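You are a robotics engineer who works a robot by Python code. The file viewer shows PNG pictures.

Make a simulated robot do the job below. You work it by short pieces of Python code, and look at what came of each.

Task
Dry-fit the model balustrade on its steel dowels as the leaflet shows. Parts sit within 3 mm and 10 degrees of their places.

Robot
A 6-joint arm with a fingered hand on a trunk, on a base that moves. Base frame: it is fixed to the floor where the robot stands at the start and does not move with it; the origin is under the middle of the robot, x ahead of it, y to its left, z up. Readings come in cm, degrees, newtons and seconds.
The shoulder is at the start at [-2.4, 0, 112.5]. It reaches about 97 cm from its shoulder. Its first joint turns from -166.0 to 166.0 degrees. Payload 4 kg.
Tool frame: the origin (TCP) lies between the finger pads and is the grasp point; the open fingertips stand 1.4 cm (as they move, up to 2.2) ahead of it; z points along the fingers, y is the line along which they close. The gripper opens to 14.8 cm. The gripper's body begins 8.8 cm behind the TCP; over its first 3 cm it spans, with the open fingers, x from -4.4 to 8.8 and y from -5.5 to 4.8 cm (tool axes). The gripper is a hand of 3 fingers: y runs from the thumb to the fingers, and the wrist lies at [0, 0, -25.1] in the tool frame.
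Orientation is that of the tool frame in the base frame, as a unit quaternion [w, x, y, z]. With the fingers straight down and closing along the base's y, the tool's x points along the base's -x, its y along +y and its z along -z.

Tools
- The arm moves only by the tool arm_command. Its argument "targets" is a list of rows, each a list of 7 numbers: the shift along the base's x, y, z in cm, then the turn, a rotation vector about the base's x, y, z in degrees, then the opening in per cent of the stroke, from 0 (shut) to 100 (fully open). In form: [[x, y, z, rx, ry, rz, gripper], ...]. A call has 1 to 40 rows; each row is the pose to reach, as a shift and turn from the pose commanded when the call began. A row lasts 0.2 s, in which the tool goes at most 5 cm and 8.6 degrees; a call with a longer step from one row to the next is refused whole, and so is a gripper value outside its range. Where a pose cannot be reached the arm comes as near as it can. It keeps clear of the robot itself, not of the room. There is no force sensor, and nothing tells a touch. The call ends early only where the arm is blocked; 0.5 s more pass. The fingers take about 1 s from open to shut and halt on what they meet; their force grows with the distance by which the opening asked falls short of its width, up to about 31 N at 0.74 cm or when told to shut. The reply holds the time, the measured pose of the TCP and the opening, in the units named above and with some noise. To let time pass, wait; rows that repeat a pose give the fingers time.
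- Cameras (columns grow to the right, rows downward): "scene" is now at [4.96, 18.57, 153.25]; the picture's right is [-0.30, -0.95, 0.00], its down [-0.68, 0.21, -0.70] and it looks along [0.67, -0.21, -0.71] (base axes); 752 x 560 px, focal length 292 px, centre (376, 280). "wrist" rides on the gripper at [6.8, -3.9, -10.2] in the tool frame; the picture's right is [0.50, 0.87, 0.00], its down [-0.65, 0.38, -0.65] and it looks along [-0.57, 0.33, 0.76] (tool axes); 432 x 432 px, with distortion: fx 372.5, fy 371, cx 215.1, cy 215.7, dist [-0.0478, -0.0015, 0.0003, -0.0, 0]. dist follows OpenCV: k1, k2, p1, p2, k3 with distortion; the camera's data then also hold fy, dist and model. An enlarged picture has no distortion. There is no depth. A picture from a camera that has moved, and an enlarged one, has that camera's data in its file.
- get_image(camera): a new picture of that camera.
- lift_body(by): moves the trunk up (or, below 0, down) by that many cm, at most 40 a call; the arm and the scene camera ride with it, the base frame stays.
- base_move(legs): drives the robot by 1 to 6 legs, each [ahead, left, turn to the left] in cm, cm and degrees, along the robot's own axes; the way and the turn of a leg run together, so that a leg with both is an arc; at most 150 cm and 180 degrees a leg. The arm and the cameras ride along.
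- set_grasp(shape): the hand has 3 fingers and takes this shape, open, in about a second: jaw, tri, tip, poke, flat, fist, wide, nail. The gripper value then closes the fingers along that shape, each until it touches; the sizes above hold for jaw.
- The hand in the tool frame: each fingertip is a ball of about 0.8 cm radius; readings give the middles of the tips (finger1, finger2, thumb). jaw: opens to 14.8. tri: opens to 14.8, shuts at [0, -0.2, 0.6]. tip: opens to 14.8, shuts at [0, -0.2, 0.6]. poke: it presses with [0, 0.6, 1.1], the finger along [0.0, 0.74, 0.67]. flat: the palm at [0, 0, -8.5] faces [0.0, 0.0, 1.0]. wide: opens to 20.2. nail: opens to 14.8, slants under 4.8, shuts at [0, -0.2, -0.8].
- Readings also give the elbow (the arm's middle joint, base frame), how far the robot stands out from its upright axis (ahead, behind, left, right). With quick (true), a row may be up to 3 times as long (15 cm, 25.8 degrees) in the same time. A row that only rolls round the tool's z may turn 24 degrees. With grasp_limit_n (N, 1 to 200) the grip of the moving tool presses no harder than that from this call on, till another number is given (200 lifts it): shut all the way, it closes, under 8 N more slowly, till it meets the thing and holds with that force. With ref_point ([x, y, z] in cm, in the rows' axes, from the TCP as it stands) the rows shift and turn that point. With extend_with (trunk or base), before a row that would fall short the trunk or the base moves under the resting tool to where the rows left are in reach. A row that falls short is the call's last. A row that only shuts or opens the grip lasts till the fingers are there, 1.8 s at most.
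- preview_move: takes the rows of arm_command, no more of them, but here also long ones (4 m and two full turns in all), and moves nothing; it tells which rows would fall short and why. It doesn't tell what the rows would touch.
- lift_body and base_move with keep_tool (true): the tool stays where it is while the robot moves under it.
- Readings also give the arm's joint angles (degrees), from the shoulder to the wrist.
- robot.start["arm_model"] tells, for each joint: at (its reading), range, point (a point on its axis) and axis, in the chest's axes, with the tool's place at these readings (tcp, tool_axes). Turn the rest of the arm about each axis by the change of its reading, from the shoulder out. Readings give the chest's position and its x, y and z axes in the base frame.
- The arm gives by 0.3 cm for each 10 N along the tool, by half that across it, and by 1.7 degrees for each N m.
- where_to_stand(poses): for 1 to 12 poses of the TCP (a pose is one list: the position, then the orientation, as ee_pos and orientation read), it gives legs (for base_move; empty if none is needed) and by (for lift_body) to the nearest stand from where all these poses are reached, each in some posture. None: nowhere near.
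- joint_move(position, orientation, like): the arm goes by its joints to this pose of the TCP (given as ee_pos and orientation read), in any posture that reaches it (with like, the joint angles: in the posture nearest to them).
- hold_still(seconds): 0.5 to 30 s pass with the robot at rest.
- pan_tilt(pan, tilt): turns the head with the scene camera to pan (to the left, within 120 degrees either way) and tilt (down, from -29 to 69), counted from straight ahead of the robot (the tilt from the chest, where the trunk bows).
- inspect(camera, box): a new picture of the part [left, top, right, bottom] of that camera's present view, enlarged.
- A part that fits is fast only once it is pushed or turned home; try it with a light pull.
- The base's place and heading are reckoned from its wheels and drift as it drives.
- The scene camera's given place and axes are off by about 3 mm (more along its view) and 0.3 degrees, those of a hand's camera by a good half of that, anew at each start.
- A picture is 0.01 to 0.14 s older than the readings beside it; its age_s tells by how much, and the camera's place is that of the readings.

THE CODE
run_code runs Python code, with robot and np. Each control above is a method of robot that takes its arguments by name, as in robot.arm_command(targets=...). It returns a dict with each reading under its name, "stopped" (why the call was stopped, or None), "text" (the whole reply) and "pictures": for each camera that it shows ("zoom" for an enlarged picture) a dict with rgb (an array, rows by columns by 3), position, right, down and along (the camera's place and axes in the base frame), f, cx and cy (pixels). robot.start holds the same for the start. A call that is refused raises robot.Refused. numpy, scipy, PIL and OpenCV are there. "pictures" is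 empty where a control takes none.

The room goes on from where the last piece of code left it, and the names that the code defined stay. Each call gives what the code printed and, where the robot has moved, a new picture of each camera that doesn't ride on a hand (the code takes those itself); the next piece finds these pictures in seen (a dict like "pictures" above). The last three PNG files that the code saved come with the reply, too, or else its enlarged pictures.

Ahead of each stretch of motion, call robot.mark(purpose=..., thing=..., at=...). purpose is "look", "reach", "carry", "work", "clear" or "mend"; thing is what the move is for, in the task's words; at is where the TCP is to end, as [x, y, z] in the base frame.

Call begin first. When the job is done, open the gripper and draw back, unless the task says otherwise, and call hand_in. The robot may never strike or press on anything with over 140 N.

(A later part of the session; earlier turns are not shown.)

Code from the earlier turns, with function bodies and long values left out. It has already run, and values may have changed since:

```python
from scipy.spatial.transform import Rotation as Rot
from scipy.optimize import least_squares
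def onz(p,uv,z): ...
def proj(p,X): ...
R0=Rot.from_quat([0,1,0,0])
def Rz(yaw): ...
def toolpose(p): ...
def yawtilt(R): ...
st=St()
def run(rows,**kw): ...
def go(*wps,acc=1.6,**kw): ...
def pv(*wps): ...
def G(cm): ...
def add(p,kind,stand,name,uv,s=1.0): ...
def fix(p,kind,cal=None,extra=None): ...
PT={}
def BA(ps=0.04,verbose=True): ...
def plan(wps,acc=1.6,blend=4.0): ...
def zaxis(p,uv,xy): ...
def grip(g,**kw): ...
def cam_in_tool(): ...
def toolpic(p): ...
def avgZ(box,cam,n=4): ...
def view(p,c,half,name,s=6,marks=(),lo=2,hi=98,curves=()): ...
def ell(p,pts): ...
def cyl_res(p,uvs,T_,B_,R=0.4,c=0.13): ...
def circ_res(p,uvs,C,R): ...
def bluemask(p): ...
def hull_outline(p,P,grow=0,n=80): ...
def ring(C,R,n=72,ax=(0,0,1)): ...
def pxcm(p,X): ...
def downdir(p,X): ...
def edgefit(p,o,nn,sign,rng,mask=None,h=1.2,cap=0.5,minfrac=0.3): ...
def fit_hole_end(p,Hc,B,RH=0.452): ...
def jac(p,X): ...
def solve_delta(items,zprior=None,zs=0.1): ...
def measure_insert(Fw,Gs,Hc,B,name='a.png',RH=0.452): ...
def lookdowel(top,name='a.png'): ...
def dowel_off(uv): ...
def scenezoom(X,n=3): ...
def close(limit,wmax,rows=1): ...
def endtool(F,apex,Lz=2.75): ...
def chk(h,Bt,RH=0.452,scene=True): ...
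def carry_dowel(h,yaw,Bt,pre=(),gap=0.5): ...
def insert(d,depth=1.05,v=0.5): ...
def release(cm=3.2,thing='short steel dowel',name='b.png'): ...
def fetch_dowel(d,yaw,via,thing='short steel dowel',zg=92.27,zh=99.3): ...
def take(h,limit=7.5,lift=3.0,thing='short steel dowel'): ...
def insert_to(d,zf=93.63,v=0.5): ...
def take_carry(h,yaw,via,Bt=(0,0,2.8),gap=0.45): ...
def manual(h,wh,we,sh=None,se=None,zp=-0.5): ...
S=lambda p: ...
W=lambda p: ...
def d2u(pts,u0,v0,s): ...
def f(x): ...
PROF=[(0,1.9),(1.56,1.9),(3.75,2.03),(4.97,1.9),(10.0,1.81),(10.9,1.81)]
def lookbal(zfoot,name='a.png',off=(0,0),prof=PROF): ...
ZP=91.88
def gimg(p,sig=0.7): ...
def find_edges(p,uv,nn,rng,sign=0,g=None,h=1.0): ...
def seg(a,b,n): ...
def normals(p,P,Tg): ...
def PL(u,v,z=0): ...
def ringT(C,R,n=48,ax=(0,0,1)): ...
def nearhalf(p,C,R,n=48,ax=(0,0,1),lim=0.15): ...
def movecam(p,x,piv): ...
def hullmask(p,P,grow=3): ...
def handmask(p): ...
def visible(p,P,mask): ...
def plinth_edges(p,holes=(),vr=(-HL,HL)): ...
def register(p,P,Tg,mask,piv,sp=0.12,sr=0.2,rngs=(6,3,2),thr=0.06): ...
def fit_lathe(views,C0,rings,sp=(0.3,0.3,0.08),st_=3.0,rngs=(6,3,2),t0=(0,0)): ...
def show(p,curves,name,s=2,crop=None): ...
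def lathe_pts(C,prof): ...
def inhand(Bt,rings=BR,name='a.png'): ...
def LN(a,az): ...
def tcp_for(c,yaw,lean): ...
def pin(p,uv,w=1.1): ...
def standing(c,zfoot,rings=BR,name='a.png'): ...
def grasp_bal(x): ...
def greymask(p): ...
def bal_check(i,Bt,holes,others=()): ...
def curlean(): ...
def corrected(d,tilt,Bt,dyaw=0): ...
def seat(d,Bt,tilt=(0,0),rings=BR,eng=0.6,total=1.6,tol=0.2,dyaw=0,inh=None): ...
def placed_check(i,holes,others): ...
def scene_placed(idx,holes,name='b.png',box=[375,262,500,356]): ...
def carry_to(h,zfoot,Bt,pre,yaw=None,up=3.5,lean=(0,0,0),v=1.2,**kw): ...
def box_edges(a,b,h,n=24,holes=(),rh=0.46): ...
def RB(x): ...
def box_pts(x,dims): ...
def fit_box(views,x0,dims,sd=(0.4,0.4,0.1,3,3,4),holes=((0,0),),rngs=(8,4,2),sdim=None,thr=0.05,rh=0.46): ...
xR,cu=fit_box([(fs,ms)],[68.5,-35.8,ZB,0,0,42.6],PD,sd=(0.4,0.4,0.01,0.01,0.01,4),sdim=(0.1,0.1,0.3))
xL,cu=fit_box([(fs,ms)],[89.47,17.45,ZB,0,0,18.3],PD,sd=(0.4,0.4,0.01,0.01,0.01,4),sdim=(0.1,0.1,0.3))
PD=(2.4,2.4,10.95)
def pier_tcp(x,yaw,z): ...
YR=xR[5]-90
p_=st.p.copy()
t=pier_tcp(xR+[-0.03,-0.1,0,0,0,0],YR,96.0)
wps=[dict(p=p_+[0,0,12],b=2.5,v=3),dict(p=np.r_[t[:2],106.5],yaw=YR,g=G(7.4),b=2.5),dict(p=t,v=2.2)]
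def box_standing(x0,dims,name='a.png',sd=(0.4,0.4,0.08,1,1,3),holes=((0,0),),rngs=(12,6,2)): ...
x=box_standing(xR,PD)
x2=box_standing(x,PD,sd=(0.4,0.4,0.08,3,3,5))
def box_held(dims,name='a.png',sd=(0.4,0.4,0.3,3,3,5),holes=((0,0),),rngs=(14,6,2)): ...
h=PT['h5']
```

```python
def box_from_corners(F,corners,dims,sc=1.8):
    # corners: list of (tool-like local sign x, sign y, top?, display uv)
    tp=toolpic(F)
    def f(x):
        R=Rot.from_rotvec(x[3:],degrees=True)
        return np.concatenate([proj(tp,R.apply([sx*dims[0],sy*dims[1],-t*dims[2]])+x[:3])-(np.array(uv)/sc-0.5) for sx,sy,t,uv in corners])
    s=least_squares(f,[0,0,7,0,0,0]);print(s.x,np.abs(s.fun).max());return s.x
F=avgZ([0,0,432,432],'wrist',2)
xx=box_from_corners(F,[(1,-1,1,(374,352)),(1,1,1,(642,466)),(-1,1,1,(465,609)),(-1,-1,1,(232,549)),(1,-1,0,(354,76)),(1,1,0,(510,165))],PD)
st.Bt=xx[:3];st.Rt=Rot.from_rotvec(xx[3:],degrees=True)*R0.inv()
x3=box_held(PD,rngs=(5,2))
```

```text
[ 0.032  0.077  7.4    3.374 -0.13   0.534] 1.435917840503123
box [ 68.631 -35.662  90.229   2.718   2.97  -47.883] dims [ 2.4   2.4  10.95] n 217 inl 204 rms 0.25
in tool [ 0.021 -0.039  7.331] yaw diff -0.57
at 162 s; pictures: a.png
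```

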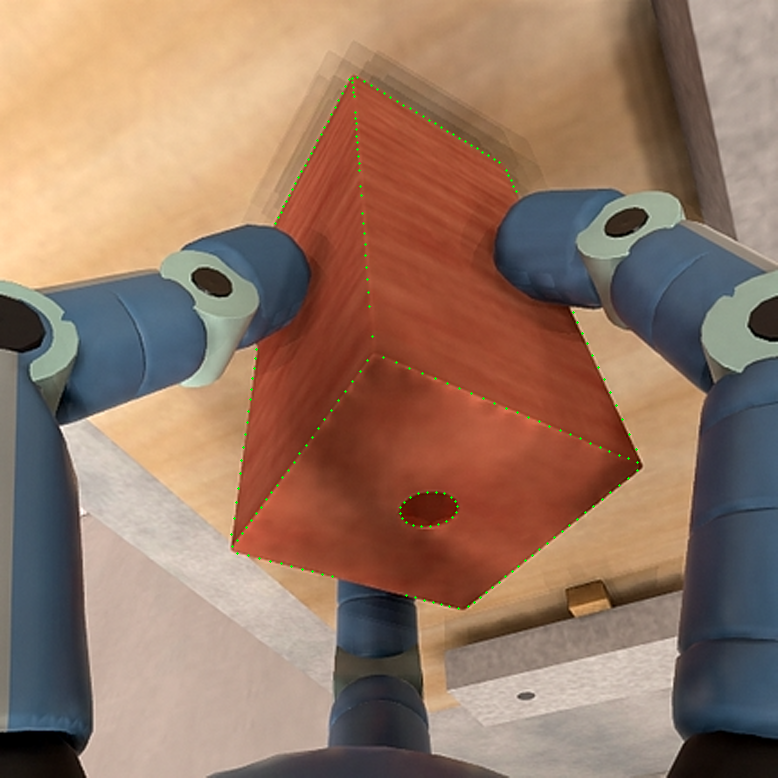

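```python
PYAW=11.21
def hand_for(yaw_part,near):
    Rh=Rot.from_euler('z',yaw_part,degrees=True)*st.Rt.inv();y=yawtilt(Rh)[0];y+=360*round((near-y)/360)
    return y,(Rh*Rz(y).inv()).as_rotvec(degrees=True)
def box_check(target,dims,holes_pl,others,yaw_t,name='a.png',part_holes=((0,0),),extra=None,scene=True,rngs=(14,6,2),sd=(0.4,0.4,0.3,3,3,5)):
    Fw=avgZ([0,0,432,432],'wrist',3);fw=W(Fw);mk=handmask(Fw)
    x=box_held(dims,holes=part_holes,rngs=rngs,sd=sd)
    m2=mk|hullmask(fw,box_pts(x,dims),6)
    for o in others: m2|=hullmask(fw,o,5)
    P,Tg=plinth_edges(fw,holes_pl);fw2,c1=register(fw,P,Tg,m2,x[:3]);sh=fw2['position']-fw['position']
    x[:3]+=sh;views=[(fw2,mk)]
    x,c2=fit_box(views,x,dims,sd=(0.3,0.3,0.2,2,2,2),rngs=(4,2),holes=part_holes);print('WRIST target - foot',target-x[:3])
    if scene:
        Gs=scenezoom(target+[0,0,2]);fs=S(Gs);ms=greymask(Gs)|hand_hull(fs,sh)
        for o in others:
            if np.linalg.norm(o.mean(0)-fs['position'])<np.linalg.norm(x[:3]-fs['position']): ms=ms|hullmask(fs,o,3)
        m3=ms|hullmask(fs,box_pts(x,dims),8)
        for o in others: m3|=hullmask(fs,o,5)
        P,Tg=plinth_edges(fs,holes_pl);fs2,c3=register(fs,P,Tg,m3,x[:3],sp=0.08,sr=0.05,rngs=(4,2))
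        x,c2=fit_box(views+[(fs2,ms)],x,dims,sd=(0.3,0.3,0.2,2,2,2),rngs=(4,2),holes=part_holes)
        u=proj(fs2,x[:3]).astype(int);show(Gs,[c3,c2[1]],'b.png',s=3,crop=(u[0]-140,u[1]-170,u[0]+140,u[1]+100))
    show(Fw,[c1,c2[0]],name,s=1.8)
    st.d=target-x[:3];st.x=x;st.dyaw=(yaw_t-x[5]+45)%90-45;st.Bt=st.Rm.inv().apply(x[:3]-st.pm-sh);st.Rt=st.Rm.inv()*RB(x)
    print('JOINT target - foot',st.d,'tilt',x[3:5],'dyaw',st.dyaw);return st.d
def finger_pts(t):
    t=np.array(t);rr=np.hypot(*t[:2]);u=np.r_[t[:2]/rr,0];n=np.array([-u[1],u[0],0])
    A=[(-0.7,1.4),(0.8,1.4),(2.1,-1.2),(0,-1.8)];B_=[(2.1,-1.2),(0,-1.8),(4.1,-3.7),(1.9,-4.4)]
    return [np.array([u*(rr+a)+[0,0,z]+n*s_ for a,z in L_ for s_ in (-1.25,1.25)]) for L_ in (A,B_)]+[np.array([u*a+[0,0,z]+n*s_ for a,z in [(rr+4.1,-3.7),(rr+1.9,-4),(5.5,-9.5),(3,-9)] for s_ in (-1.25,1.25)])]
def hand_hull(fs,sh=0):
    m=hullmask(fs,st.pm+sh+st.Rm.apply(np.vstack([ring([0,0,-8.8],5.0,24),ring([0,0,-16],4.5,24)])),2)
    for t in st.r['fingertips']:
        d=fs['position']-st.pm
        if st.Rm.apply([t[0],t[1],0])[:2]@d[:2]>-0.3*np.hypot(*t[:2])*np.hypot(*d[:2]):
            for fp in finger_pts(t): m|=hullmask(fs,st.pm+sh+st.Rm.apply(fp),2)
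    m|=hullmask(fs,st.pm+sh+st.Rm.apply(np.vstack([ring([7.3,-4.2,-9],2,12),ring([7.3,-4.2,-12],2,12),ring([3,-1.7,-12],1,12)])),2)
    return m
BALS=[lathe_pts(np.r_[PT['h%d'%o][:2],ZP],PROF+[(11.7,0.6)]) for o in (1,2,3,4)]
y,l=hand_for(PYAW,11);print(y,l)
p_=st.p.copy();l0=(Rot.from_euler('z',-30,degrees=True)).apply(l)
carry_to(h,94.0,st.Bt,[dict(p=p_+[0,1,5.5],yaw=y-33,lean=l0,b=3,v=2.5)],yaw=y,lean=l,up=1.8,v=1.0)
box_check(np.r_[h[:2],ZP+1.5],PD,[],BALS,PYAW)
```

```text
11.996224834499847 [ 3.645  1.165 -0.013]
t 165.5 cmd [ 68.498 -23.419 101.317] cam-cmd [ 0.036 -0.01  -0.097] ee-cmd [ 0.112  0.099 -0.037] yaw 11.95 tilt [ 1.27  -3.581] w 4.54 tips [[2.99, 1.68, 0.65], [-2.78, 1.53, 0.59], [0.0, -2.36, 0.54]]
box [ 68.209 -22.318  93.779   1.32   -4.678  11.678] dims [ 2.4   2.4  10.95] n 218 inl 202 rms 0.28
in tool [0.023 0.662 7.501] yaw diff -0.32
reg [ 0.062  0.086  0.009  0.015 -0.001 -0.11 ] n 42 inl 42 rms 0.10
box [ 68.274 -22.233  93.787   1.302  -4.686  11.572] dims [ 2.4   2.4  10.95] n 218 inl 201 rms 0.29
WRIST target - foot [ 0.083 -0.782 -0.407]
reg [ 0.007  0.     0.004  0.007  0.001 -0.017] n 48 inl 48 rms 0.08
box [ 68.274 -22.24   93.783   1.306  -4.63   11.587] dims [ 2.4   2.4  10.95] n 337 inl 317 rms 0.29
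JOINT target - foot [ 0.083 -0.775 -0.403] tilt [ 1.306 -4.63 ] dyaw -0.3768064480561222
at 165 s; pictures: scene, b.png, a.png
```

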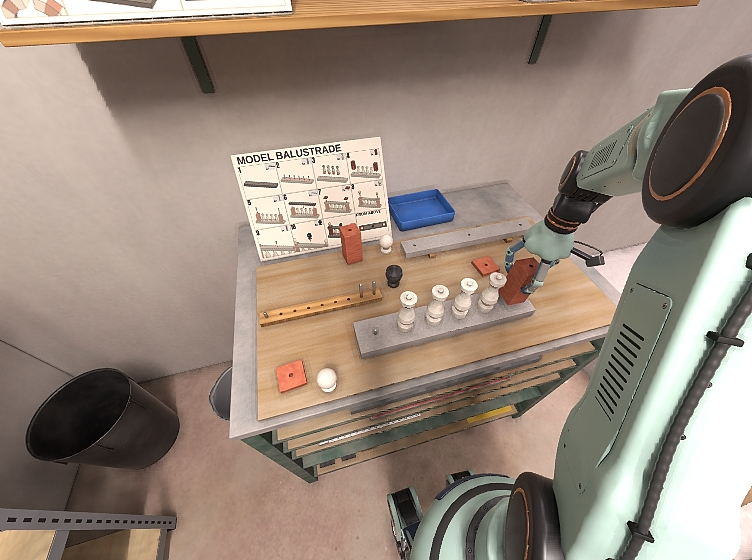

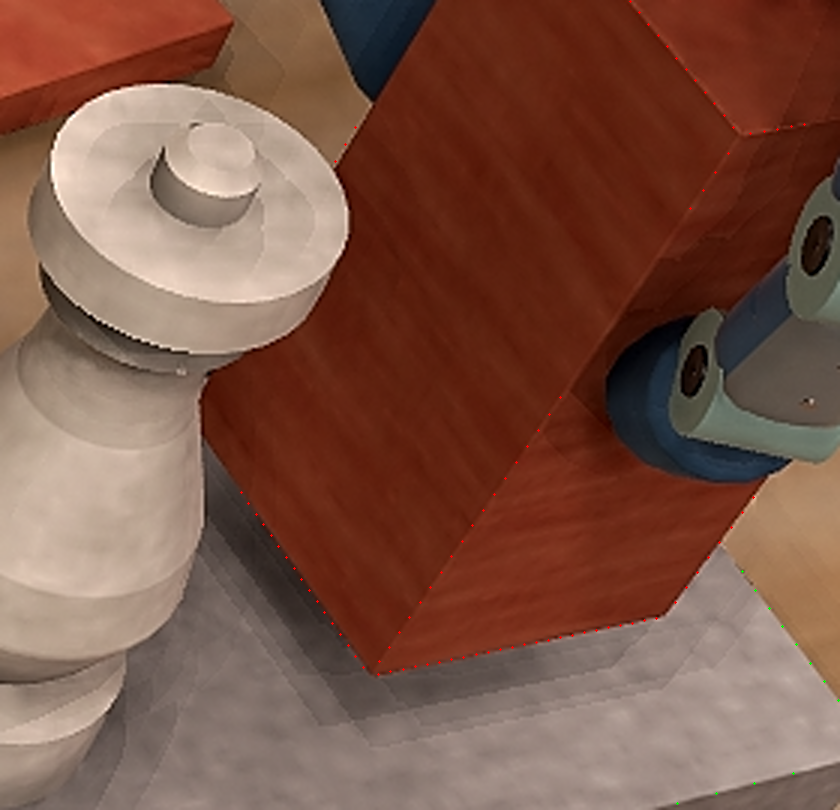

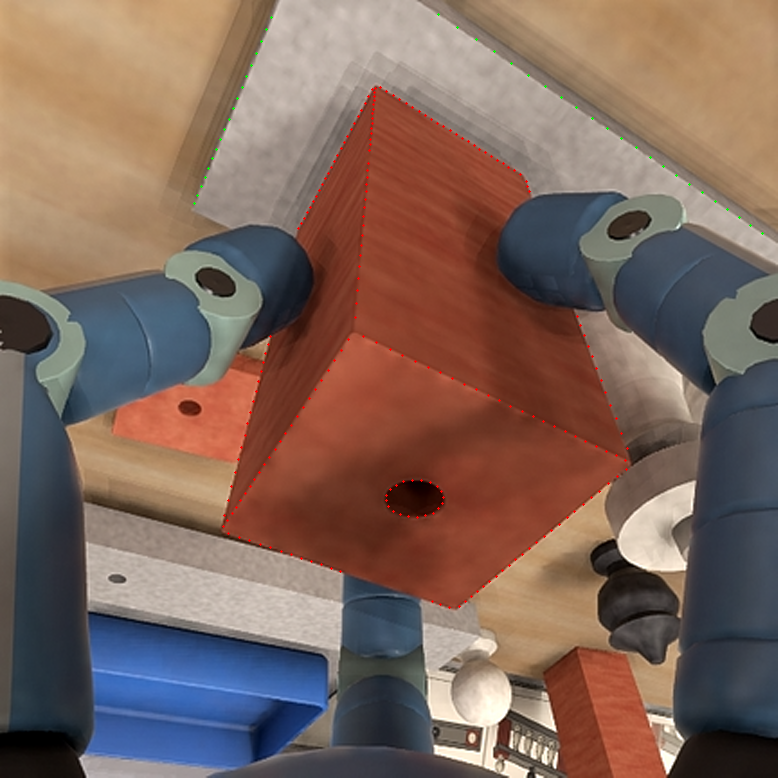

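```python
Bt_prev=st.Bt.copy();box_held(PD,rngs=(6,3));print('creep while standing',st.Bt-Bt_prev)
go(dict(corrected([0.083,-0.775,0.0],st.x[3:5],st.Bt,st.dyaw),v=0.8))
Bt_prev=st.Bt.copy()
box_check(np.r_[h[:2],ZP+1.5],PD,[],BALS,PYAW);print('creep',st.Bt-Bt_prev)
```

```text
box [ 68.211 -22.319  93.779   1.309  -4.669  11.708] dims [ 2.4   2.4  10.95] n 219 inl 199 rms 0.31
in tool [0.021 0.661 7.501] yaw diff -0.29
creep while standing [ 0.011  0.015 -0.002]
t 166.8 cmd [ 68.407 -23.59  101.388] cam-cmd [ 0.022  0.006 -0.123] ee-cmd [ 0.003  0.14  -0.008] yaw 11.89 tilt [-0.152  0.905] w 4.59 tips [[3.03, 1.73, 0.52], [-2.85, 1.57, 0.58], [-0.05, -2.37, 0.44]]
box [ 68.213 -22.813  93.727   0.357  -2.156  12.164] dims [ 2.4   2.4  10.95] n 219 inl 202 rms 0.34
in tool [0.048 0.92  7.524] yaw diff 0.55
reg [ 0.096  0.028  0.008  0.008 -0.002 -0.076] n 43 inl 43 rms 0.11
box [ 68.309 -22.785  93.736   0.346  -2.167  12.146] dims [ 2.4   2.4  10.95] n 219 inl 200 rms 0.34
WRIST target - foot [ 0.047 -0.23  -0.356]
reg [ 0.009  0.001  0.003  0.009  0.002 -0.022] n 47 inl 47 rms 0.11
box [ 68.319 -22.787  93.749   0.277  -2.198  12.037] dims [ 2.4   2.4  10.95] n 330 inl 309 rms 0.37
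JOINT target - foot [ 0.038 -0.228 -0.369] tilt [ 0.277 -2.198] dyaw -0.827377270206533
creep [0.01  0.248 0.007]
at 167 s; pictures: scene, b.png, a.png
```

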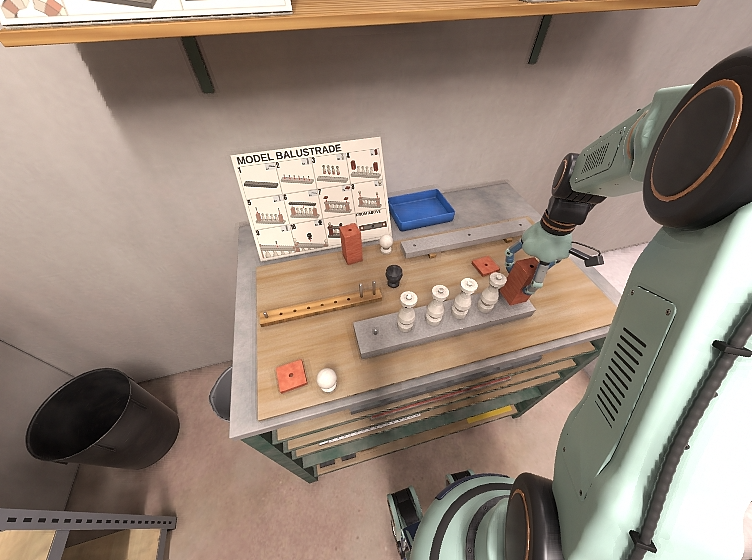

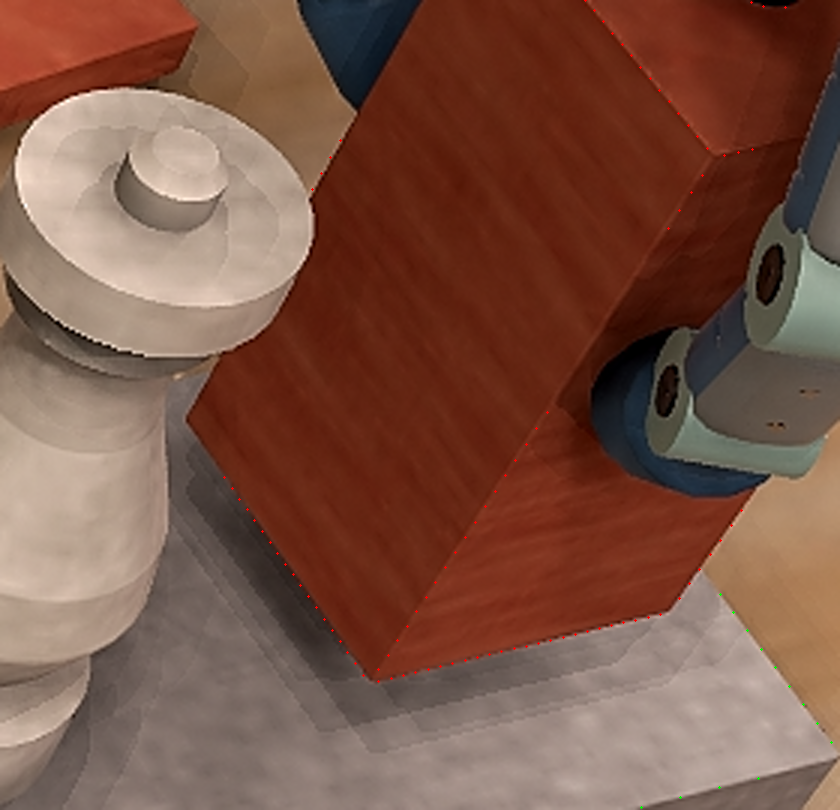

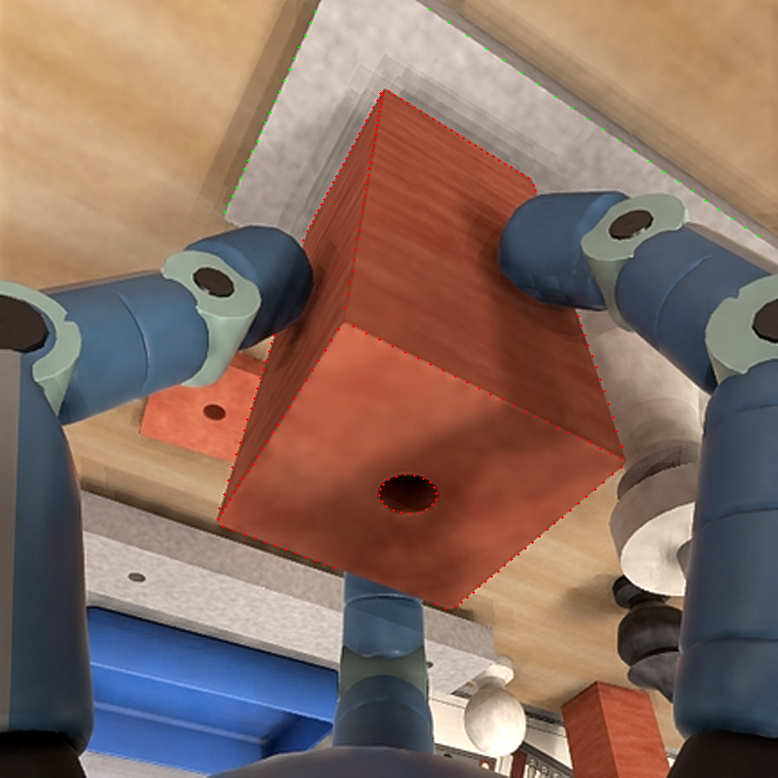

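```python
def drop_on(d,tilt,Bt,dyaw=0,total=1.6,steps=(0.25,0.0,-0.35,-0.85,-1.3)):
    c=corrected([d[0],d[1],0],tilt,Bt,dyaw)
    dz=[min(0,d[2]+s_) for s_ in steps]+[d[2]-total]
    return run(np.array([np.r_[c['p']+[0,0,z],c['yaw'],st.g,c['lean']] for z in dz]))
Bt_prev=st.Bt.copy()
drop_on(st.d+[0.028,-0.135,0],st.x[3:5]+[0.2,-1.1],st.Bt,st.dyaw)
box_check(np.r_[h[:2],ZP],PD,[],BALS,PYAW);print('moved in hand',st.Bt-Bt_prev)
```

```text
t 168.3 cmd [ 68.405 -23.521  99.451] cam-cmd [0.221 0.063 0.063] ee-cmd [-0.065 -0.009  0.089] yaw 10.86 tilt [-0.404  4.223] w 4.59 tips [[3.03, 1.73, 0.52], [-2.85, 1.57, 0.58], [-0.05, -2.37, 0.44]]
box [ 68.432 -22.99   91.936   0.166   0.085  11.265] dims [ 2.4   2.4  10.95] n 220 inl 205 rms 0.33
in tool [0.049 1.054 7.52 ] yaw diff 0.47
reg [-0.036  0.02  -0.005  0.011  0.002 -0.088] n 39 inl 39 rms 0.07
box [ 68.398 -22.968  91.93    0.154   0.078  11.128] dims [ 2.4   2.4  10.95] n 220 inl 203 rms 0.30
WRIST target - foot [-0.042 -0.047 -0.05 ]
reg [ 0.011  0.011 -0.003  0.009  0.002 -0.022] n 49 inl 49 rms 0.11
box [ 68.404 -22.964  91.936   0.121   0.034  11.059] dims [ 2.4   2.4  10.95] n 314 inl 296 rms 0.31
JOINT target - foot [-0.048 -0.051 -0.056] tilt [0.121 0.034] dyaw 0.15114451032300735
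moved in hand [0.004 0.142 0.006]
at 168 s; pictures: scene, b.png, a.png
```

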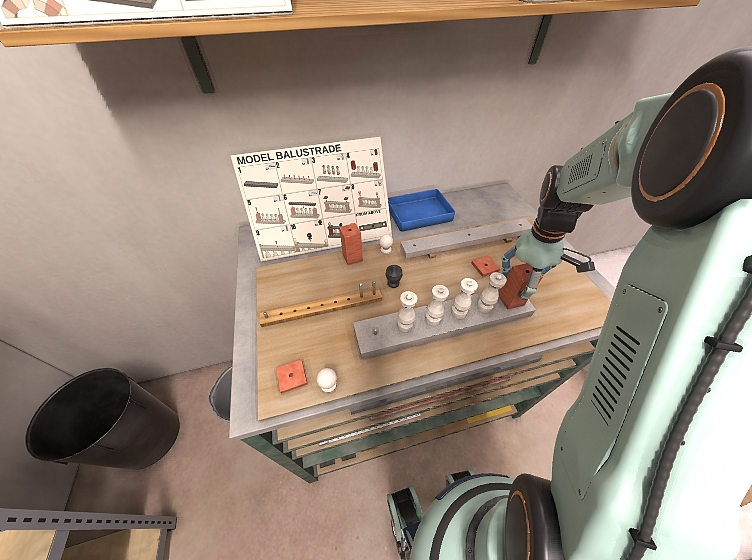

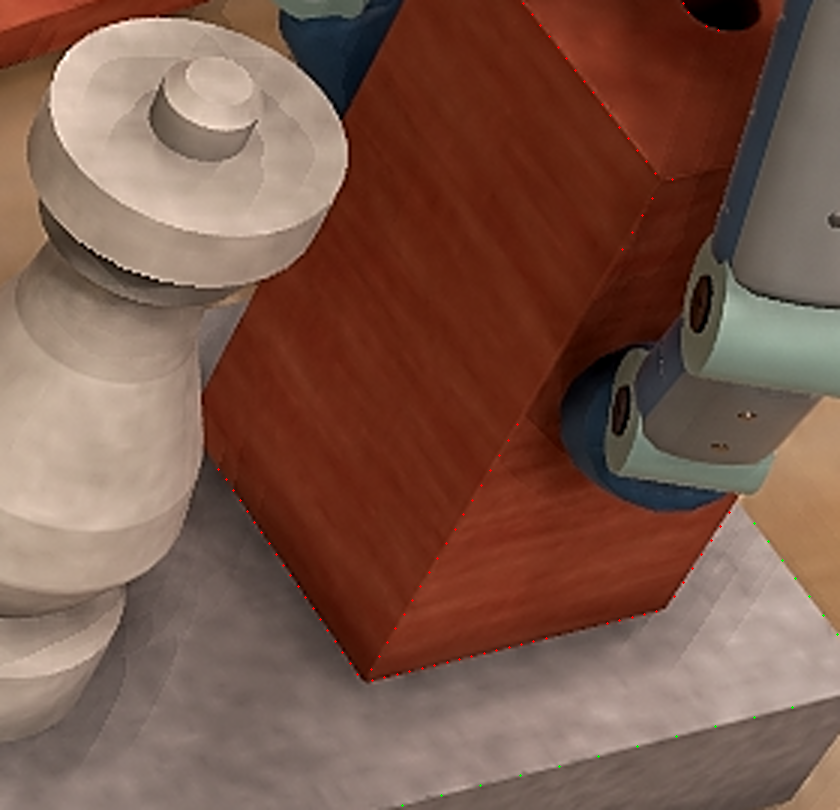

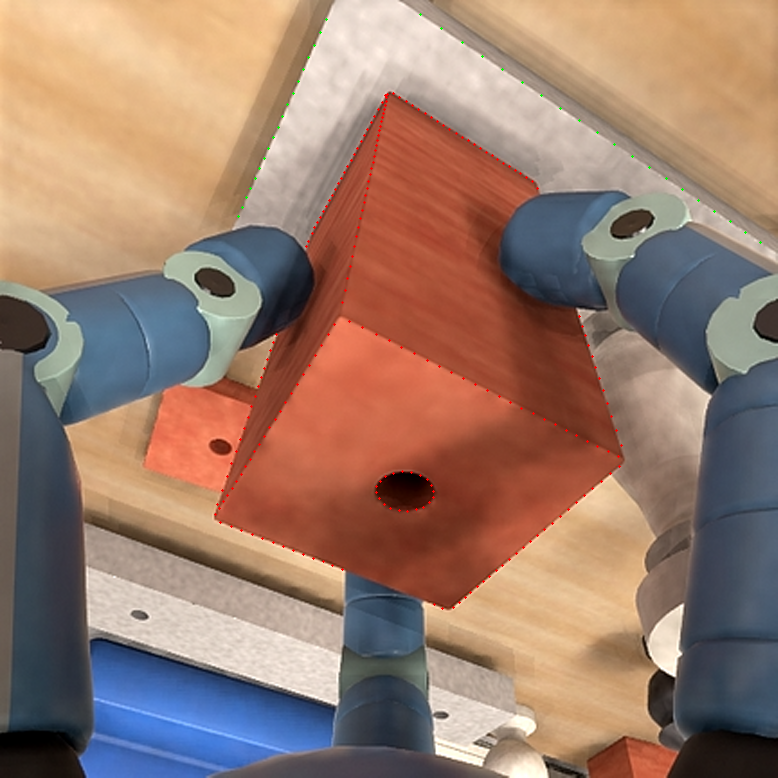

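```python
w=release(7.4,'pier');assert w>6.5
Gs=avgZ([290,205,415,299],'scene');fs=S(Gs)
xL,cu=fit_box([(fs,handmask(Gs))],xL,PD,sd=(0.4,0.4,0.01,0.01,0.01,4));show(Gs,cu,'a.png',s=1.3)
print('leaflet foot',[onz(fs,np.array(u)/1.3,88.3) for u in [(0,405),(300,345),(680,272)]])
YL=xL[5]-180;p_=st.p.copy();l=curlean();l1=LN(4,20)
t=np.r_[xL[:2]-Rz(YL).apply([0,1.3,0])[:2],97.1]
wps=[dict(p=p_+[0,0,8],b=2.5,v=3,lean=l),dict(p=(80,8,108),yaw=-135,lean=l1,b=6),dict(p=np.r_[t[:2],105],yaw=YL,lean=l1,b=2),dict(p=t,v=2.0)]
pv(*wps);print(t)
```

```text
t 169.5 cmd [ 68.405 -23.521  99.451] cam-cmd [ 0.08   0.084 -0.006] ee-cmd [ 0.125 -0.039 -0.121] yaw 10.95 tilt [-0.332  4.102] w 7.37 tips [[4.0, 2.24, 0.59], [-3.9, 2.21, 0.52], [-0.02, -4.45, 0.58]]
box [89.351 17.43  89.061 -0.003  0.001 18.508] dims [ 2.4   2.4  10.95] n 260 inl 255 rms 0.30
leaflet foot [array([91.715, 36.958, 88.3  ]), array([94.3  , 25.131, 88.3  ]), array([97.571,  9.328, 88.3  ])]
30 every row is in reach
[88.938 18.663 97.1  ]
at 170 s; pictures: scene, b.png, a.png
```

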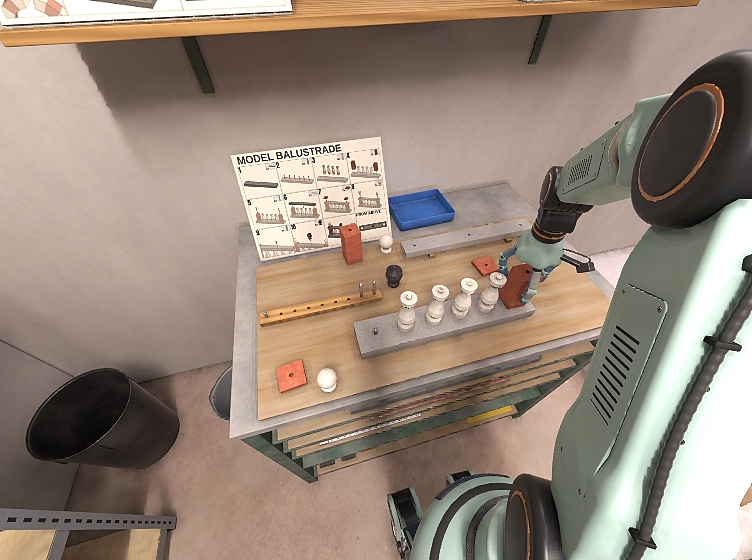

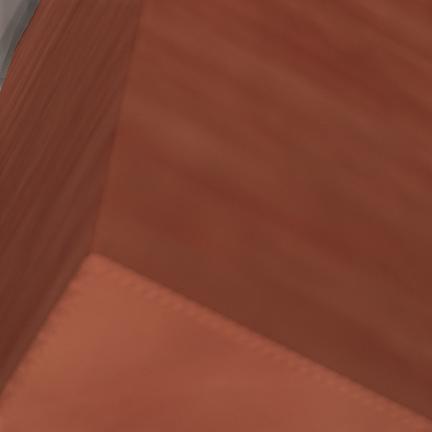

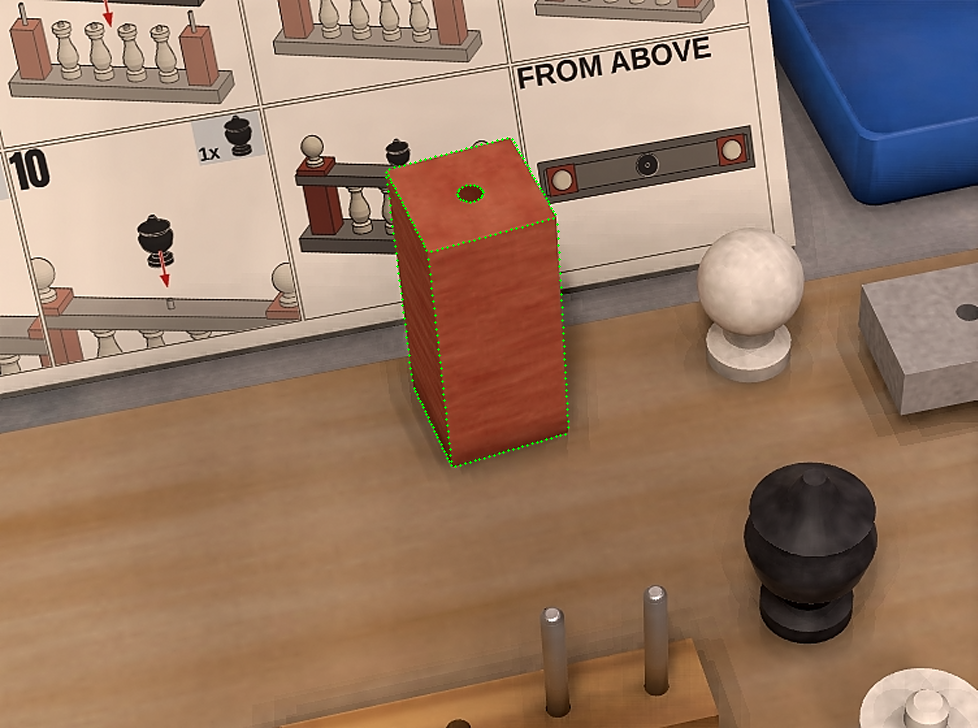

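```python
wps=[dict(p=p_+[0,0,8],b=2.5,v=3,lean=l),dict(p=(80,8,107),yaw=-135,lean=l1,b=6),dict(p=np.r_[t[:2],104.5],yaw=YL,lean=l1,b=2),dict(p=t,v=2.0)]
robot.mark(purpose='reach',thing='pier',at=[float(v) for v in t])
go(*wps);print(st.r['joint angles'])
x=box_standing(xL,PD)
```

```text
t 175.7 cmd [88.938 18.663 97.1  ] cam-cmd [ 0.04   0.111 -0.091] ee-cmd [ 0.032  0.077 -0.01 ] yaw -161.58 tilt [-0.169 -0.154] w 7.36 tips [[3.97, 2.21, 0.65], [-3.9, 2.21, 0.52], [-0.05, -4.45, 0.57]]
[-10.4, 58.9, 0.0, 33.1, -1.3, 80.3, 92.2]
box [89.405 17.524 88.868 -0.196  0.059 19.163] dims [ 2.4   2.4  10.95] n 246 inl 234 rms 0.29
in tool [-0.019  1.334  8.139] yaw diff 0.66
at 176 s; pictures: scene, a.png
```

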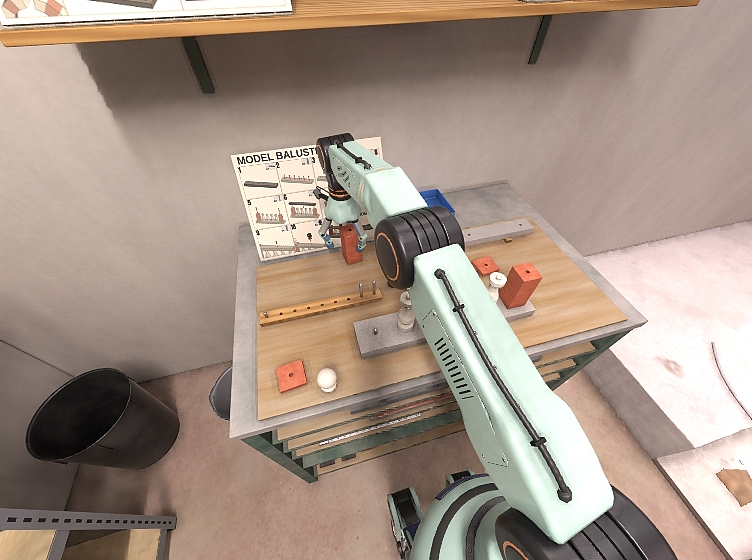

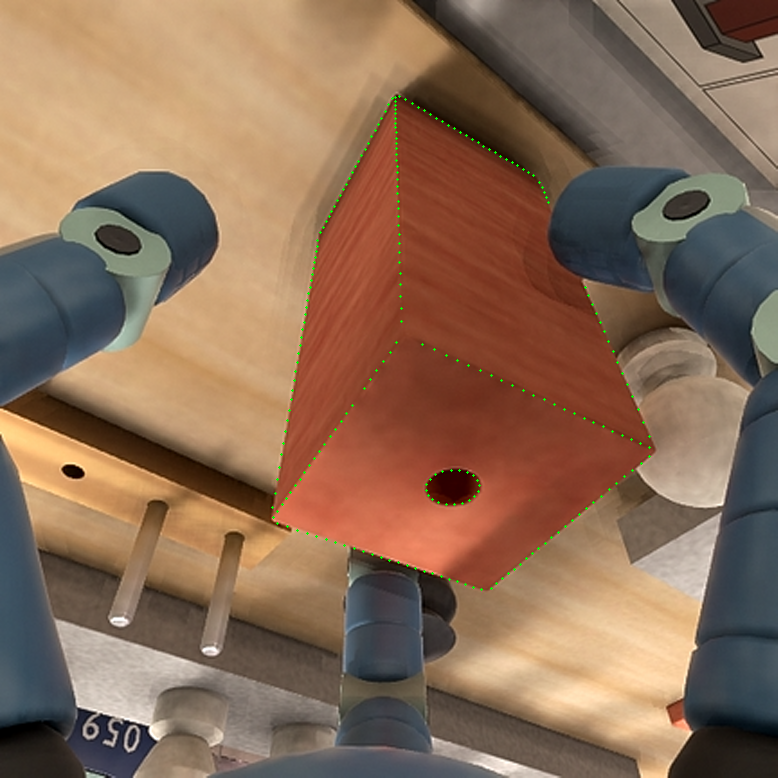

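```python
w=close(7.5,5.6,rows=11)
x2=box_standing(x,PD,sd=(0.4,0.4,0.08,3,3,5));print(x2-x)
```

```text
t 179.9 cmd [88.938 18.663 97.1  ] cam-cmd [ 0.012  0.089 -0.105] ee-cmd [ 0.012  0.057 -0.03 ] yaw -161.54 tilt [-0.212 -0.16 ] w 3.4 tips [[3.0, 1.65, 0.62], [-2.92, 1.59, 0.68], [-0.06, -1.45, 0.56]]
box [89.355 17.46  88.941  0.02  -0.417 18.903] dims [ 2.4   2.4  10.95] n 216 inl 204 rms 0.33
in tool [-0.06   1.365  8.051] yaw diff 0.40
[-0.051 -0.064  0.073  0.216 -0.475 -0.26 ]
at 180 s; pictures: scene, a.png
```

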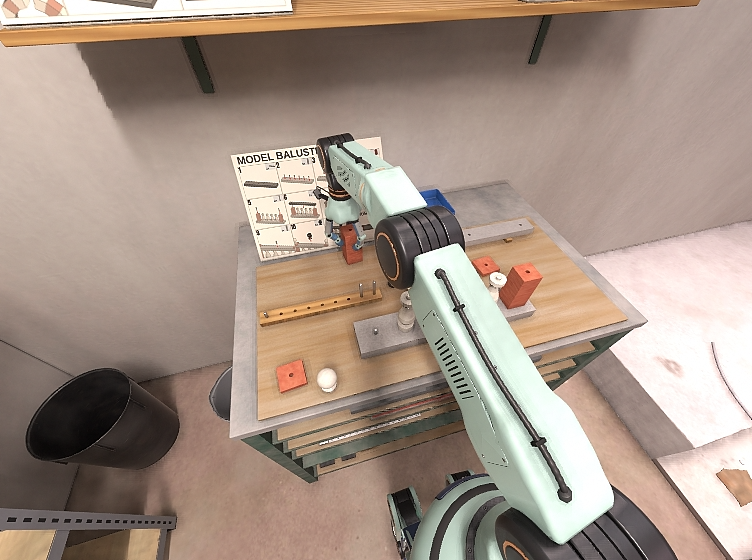

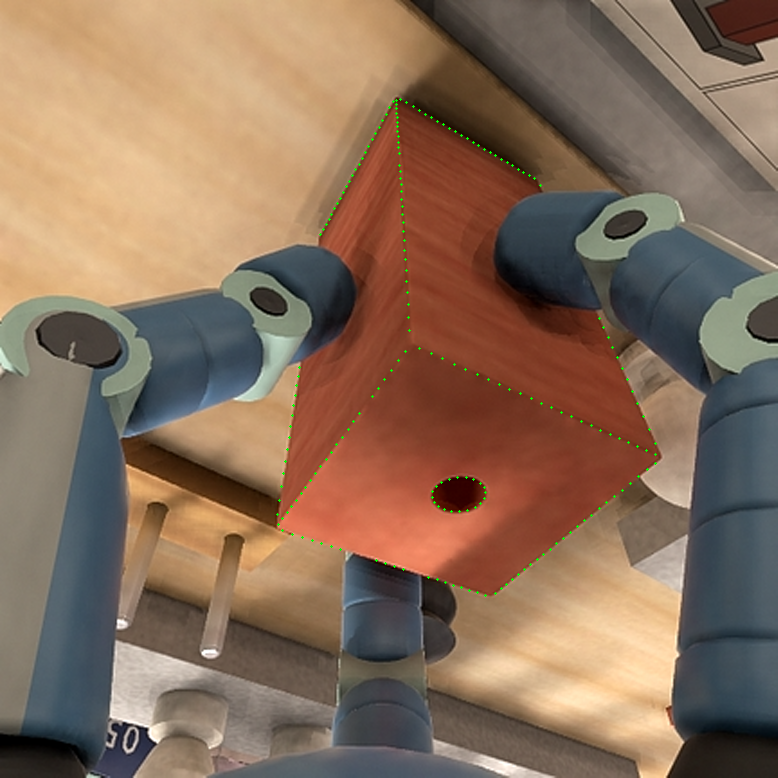

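```python
h=PT['h0'];p_=st.p.copy();robot.mark(purpose='carry',thing='pier',at=[h[0],h[1]+1.4,100.0])
yq=YL+(PYAW-x2[5])
pre=[dict(p=p_+[0,0,1.3],v=1.2,b=0.6),dict(p=(82,21.5,105.5),b=4),dict(p=(66,19,105.8),yaw=yq,b=4)]
pv(*pre)
carry_to(h,94.1,st.Bt+[0,0.2,0.05],pre,yaw=yq,up=2.5,v=1.2,grasp_limit_n=11)
Bt_prev=st.Bt.copy()
box_check(np.r_[h[:2],ZP+1.5],PD,[],BALS,PYAW,rngs=(25,10,4,2));print('creep',st.Bt-Bt_prev)
```

```text
9 every row is in reach
t 182.7 cmd [ 61.089  13.928 102.201] cam-cmd [-0.011  0.131  0.532] ee-cmd [-0.099  0.162  0.649] yaw -168.93 tilt [-0.303 -0.067] w 3.29 tips [[2.83, 1.33, 0.48], [-2.93, 1.22, 0.55], [-0.05, -0.82, 0.15]]
box [61.41  12.961 94.715 -0.81   1.401 10.808] dims [ 2.4   2.4  10.95] n 109 inl 76 rms 0.45
in tool [0.055 1.093 8.027] yaw diff -0.01
reg [ 0.054  0.372 -0.009 -0.003 -0.006 -0.05 ] n 42 inl 41 rms 0.08
box [61.439 13.437 94.59  -0.887  0.836 11.099] dims [ 2.4   2.4  10.95] n 101 inl 74 rms 0.50
WRIST target - foot [-0.095 -1.077 -1.21 ]
reg [-0.004  0.018  0.003  0.003 -0.001 -0.006] n 58 inl 58 rms 0.08
box [61.42  13.585 94.672 -0.704  0.488 10.721] dims [ 2.4   2.4  10.95] n 165 inl 105 rms 0.43
JOINT target - foot [-0.077 -1.225 -1.292] tilt [-0.704  0.488] dyaw 0.48884858270611176
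creep [ 0.135 -0.483  0.001]
at 184 s; pictures: scene, b.png, a.png
```

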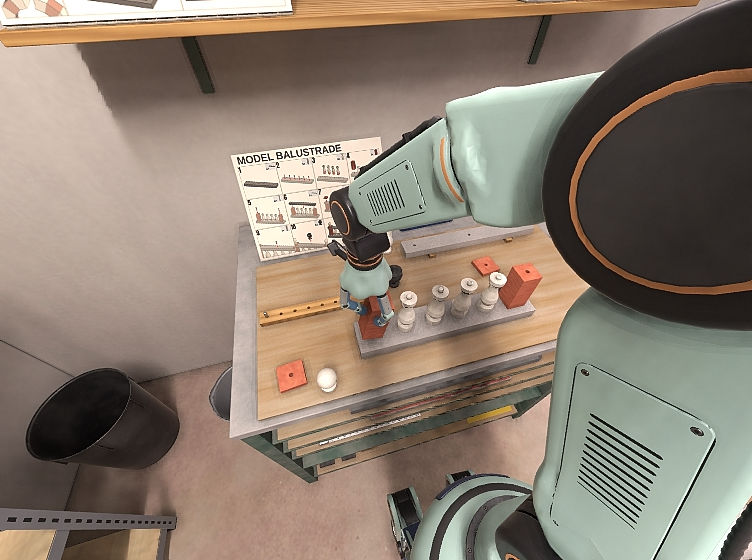

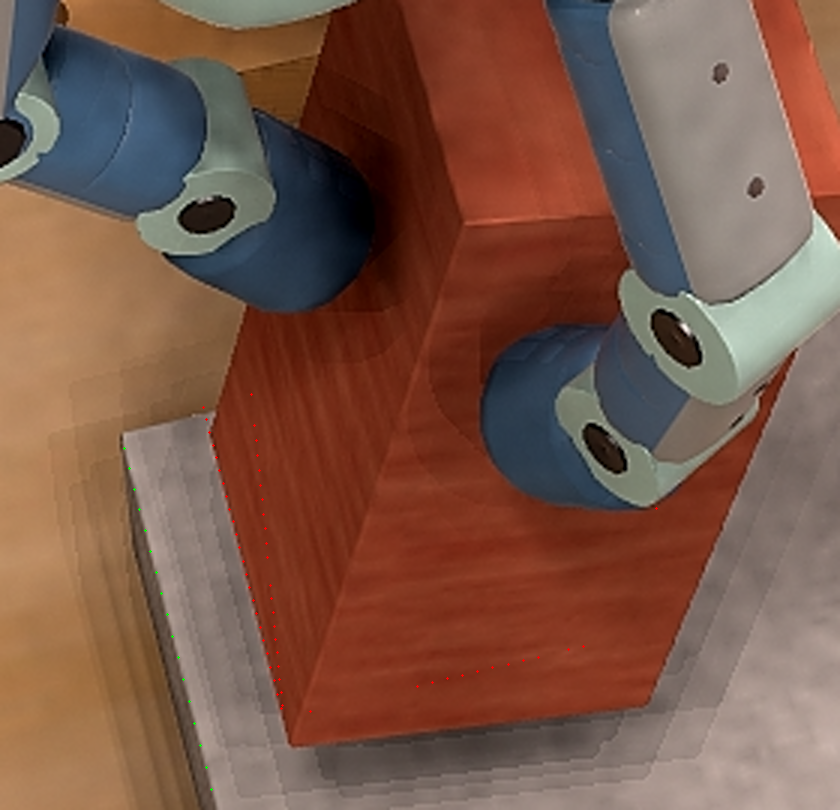

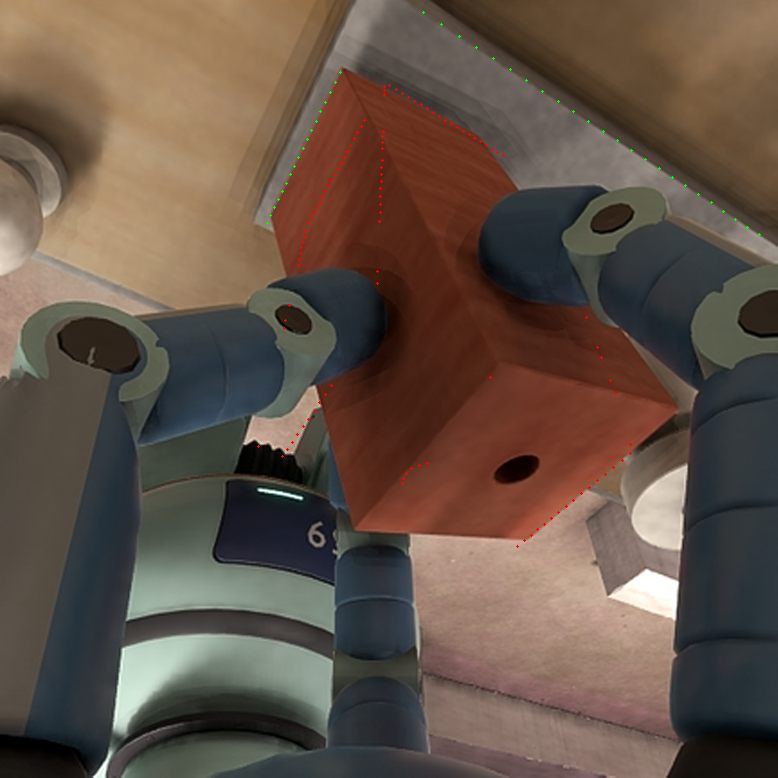

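```python
F=avgZ([0,0,432,432],'wrist',2);st.pm,st.Rm=toolpose(F);print(st.pm-st.p)
xx=box_from_corners(F,[(1,-1,1,(497,362)),(1,1,1,(678,407)),(-1,1,1,(521,538)),(-1,-1,1,(356,529)),(1,-1,0,(343,68)),(-1,-1,0,(271,215))],PD)
st.Bt=xx[:3];st.Rt=Rot.from_rotvec(xx[3:],degrees=True)*R0.inv()
box_check(np.r_[h[:2],ZP+1.5],PD,[],BALS,PYAW,rngs=(6,3))
```

```text
[0.128 0.056 0.088]
[-0.212 -0.307  8.927 17.302 -0.505  0.287] 2.2010172264282346
box [  61.204   14.015   93.601    3.076  -13.346 -170.329] dims [ 2.4   2.4  10.95] n 201 inl 140 rms 0.42
in tool [-0.015 -0.044  8.688] yaw diff -1.14
reg [-0.035 -0.087  0.008 -0.002 -0.003 -0.106] n 46 inl 46 rms 0.12
box [  61.172   13.927   93.609    3.034  -13.33  -170.464] dims [ 2.4   2.4  10.95] n 197 inl 147 rms 0.41
WRIST target - foot [ 0.172 -1.568 -0.229]
reg [-0.005  0.018  0.003  0.003 -0.001 -0.007] n 58 inl 58 rms 0.10
box [  61.259   13.812   93.525    2.485  -12.97  -170.311] dims [ 2.4   2.4  10.95] n 285 inl 192 rms 0.43
JOINT target - foot [ 0.085 -1.452 -0.145] tilt [  2.485 -12.97 ] dyaw 1.521315029591932
at 184 s; pictures: b.png, a.png
```

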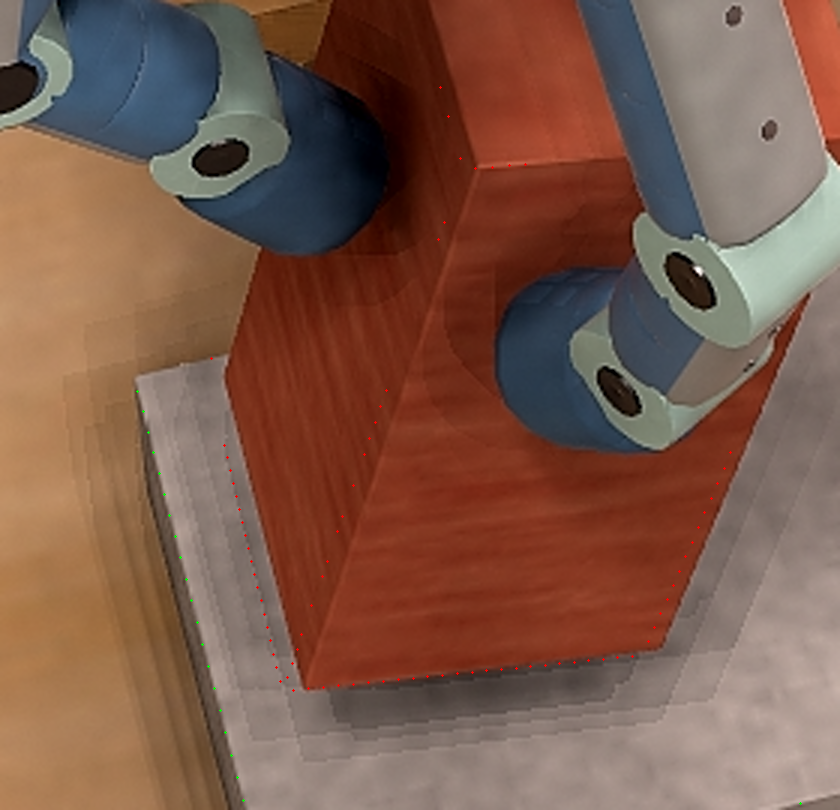

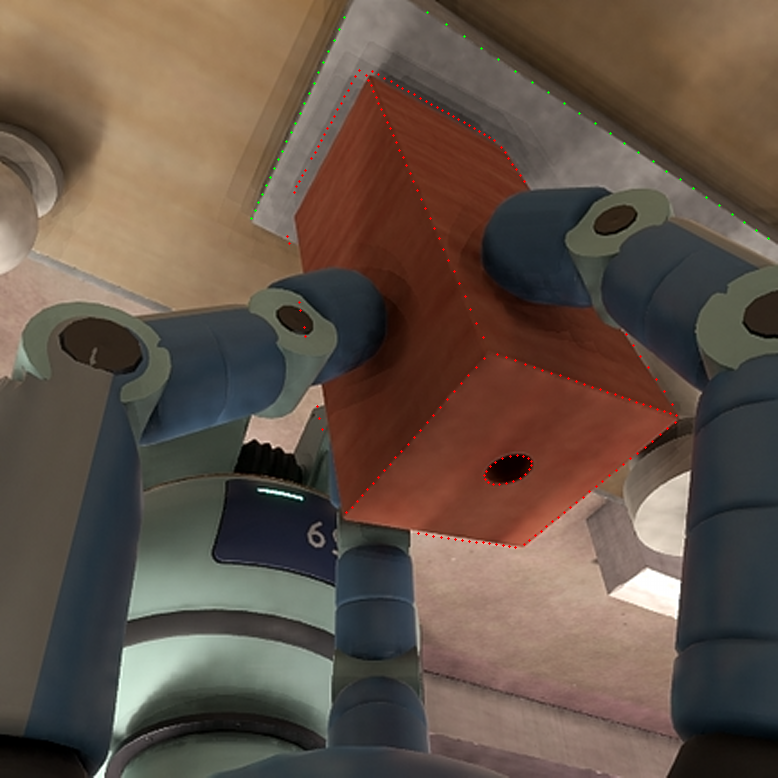

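```python
F=avgZ([0,0,432,432],'wrist',2);st.pm,st.Rm=toolpose(F);print(st.pm-st.p)
xx=box_from_corners(F,[(1,-1,1,(487,353)),(1,1,1,(679,415)),(-1,1,1,(525,545)),(-1,-1,1,(345,513)),(1,-1,0,(371,75)),(-1,-1,0,(296,215))],PD)
st.Bt=xx[:3];st.Rt=Rot.from_rotvec(xx[3:],degrees=True)*R0.inv()
box_check(np.r_[h[:2],ZP+1.5],PD,[],BALS,PYAW,rngs=(6,3));print(st.Bt)
```

```text
[0.128 0.056 0.088]
[-0.062  0.514  9.157 12.136  0.279  0.239] 1.510317096838719
box [  61.23    13.504   93.272    2.362  -11.76  -169.512] dims [ 2.4   2.4  10.95] n 219 inl 207 rms 0.29
in tool [-0.088  0.462  9.017] yaw diff -0.33
reg [-0.023 -0.076  0.127  0.002  0.016 -0.081] n 47 inl 47 rms 0.14
box [  61.207   13.428   93.401    2.363  -11.769 -169.636] dims [ 2.4   2.4  10.95] n 219 inl 212 rms 0.27
WRIST target - foot [ 0.137 -1.068 -0.021]
reg [-0.004  0.018 -0.     0.004  0.001 -0.008] n 58 inl 58 rms 0.10
box [  61.287   13.569   93.502    2.224  -12.148 -169.701] dims [ 2.4   2.4  10.95] n 336 inl 238 rms 0.31
JOINT target - foot [ 0.057 -1.209 -0.122] tilt [  2.224 -12.148] dyaw 0.9108897142864407
[0.007 0.327 8.913]
at 184 s; pictures: b.png, a.png
```

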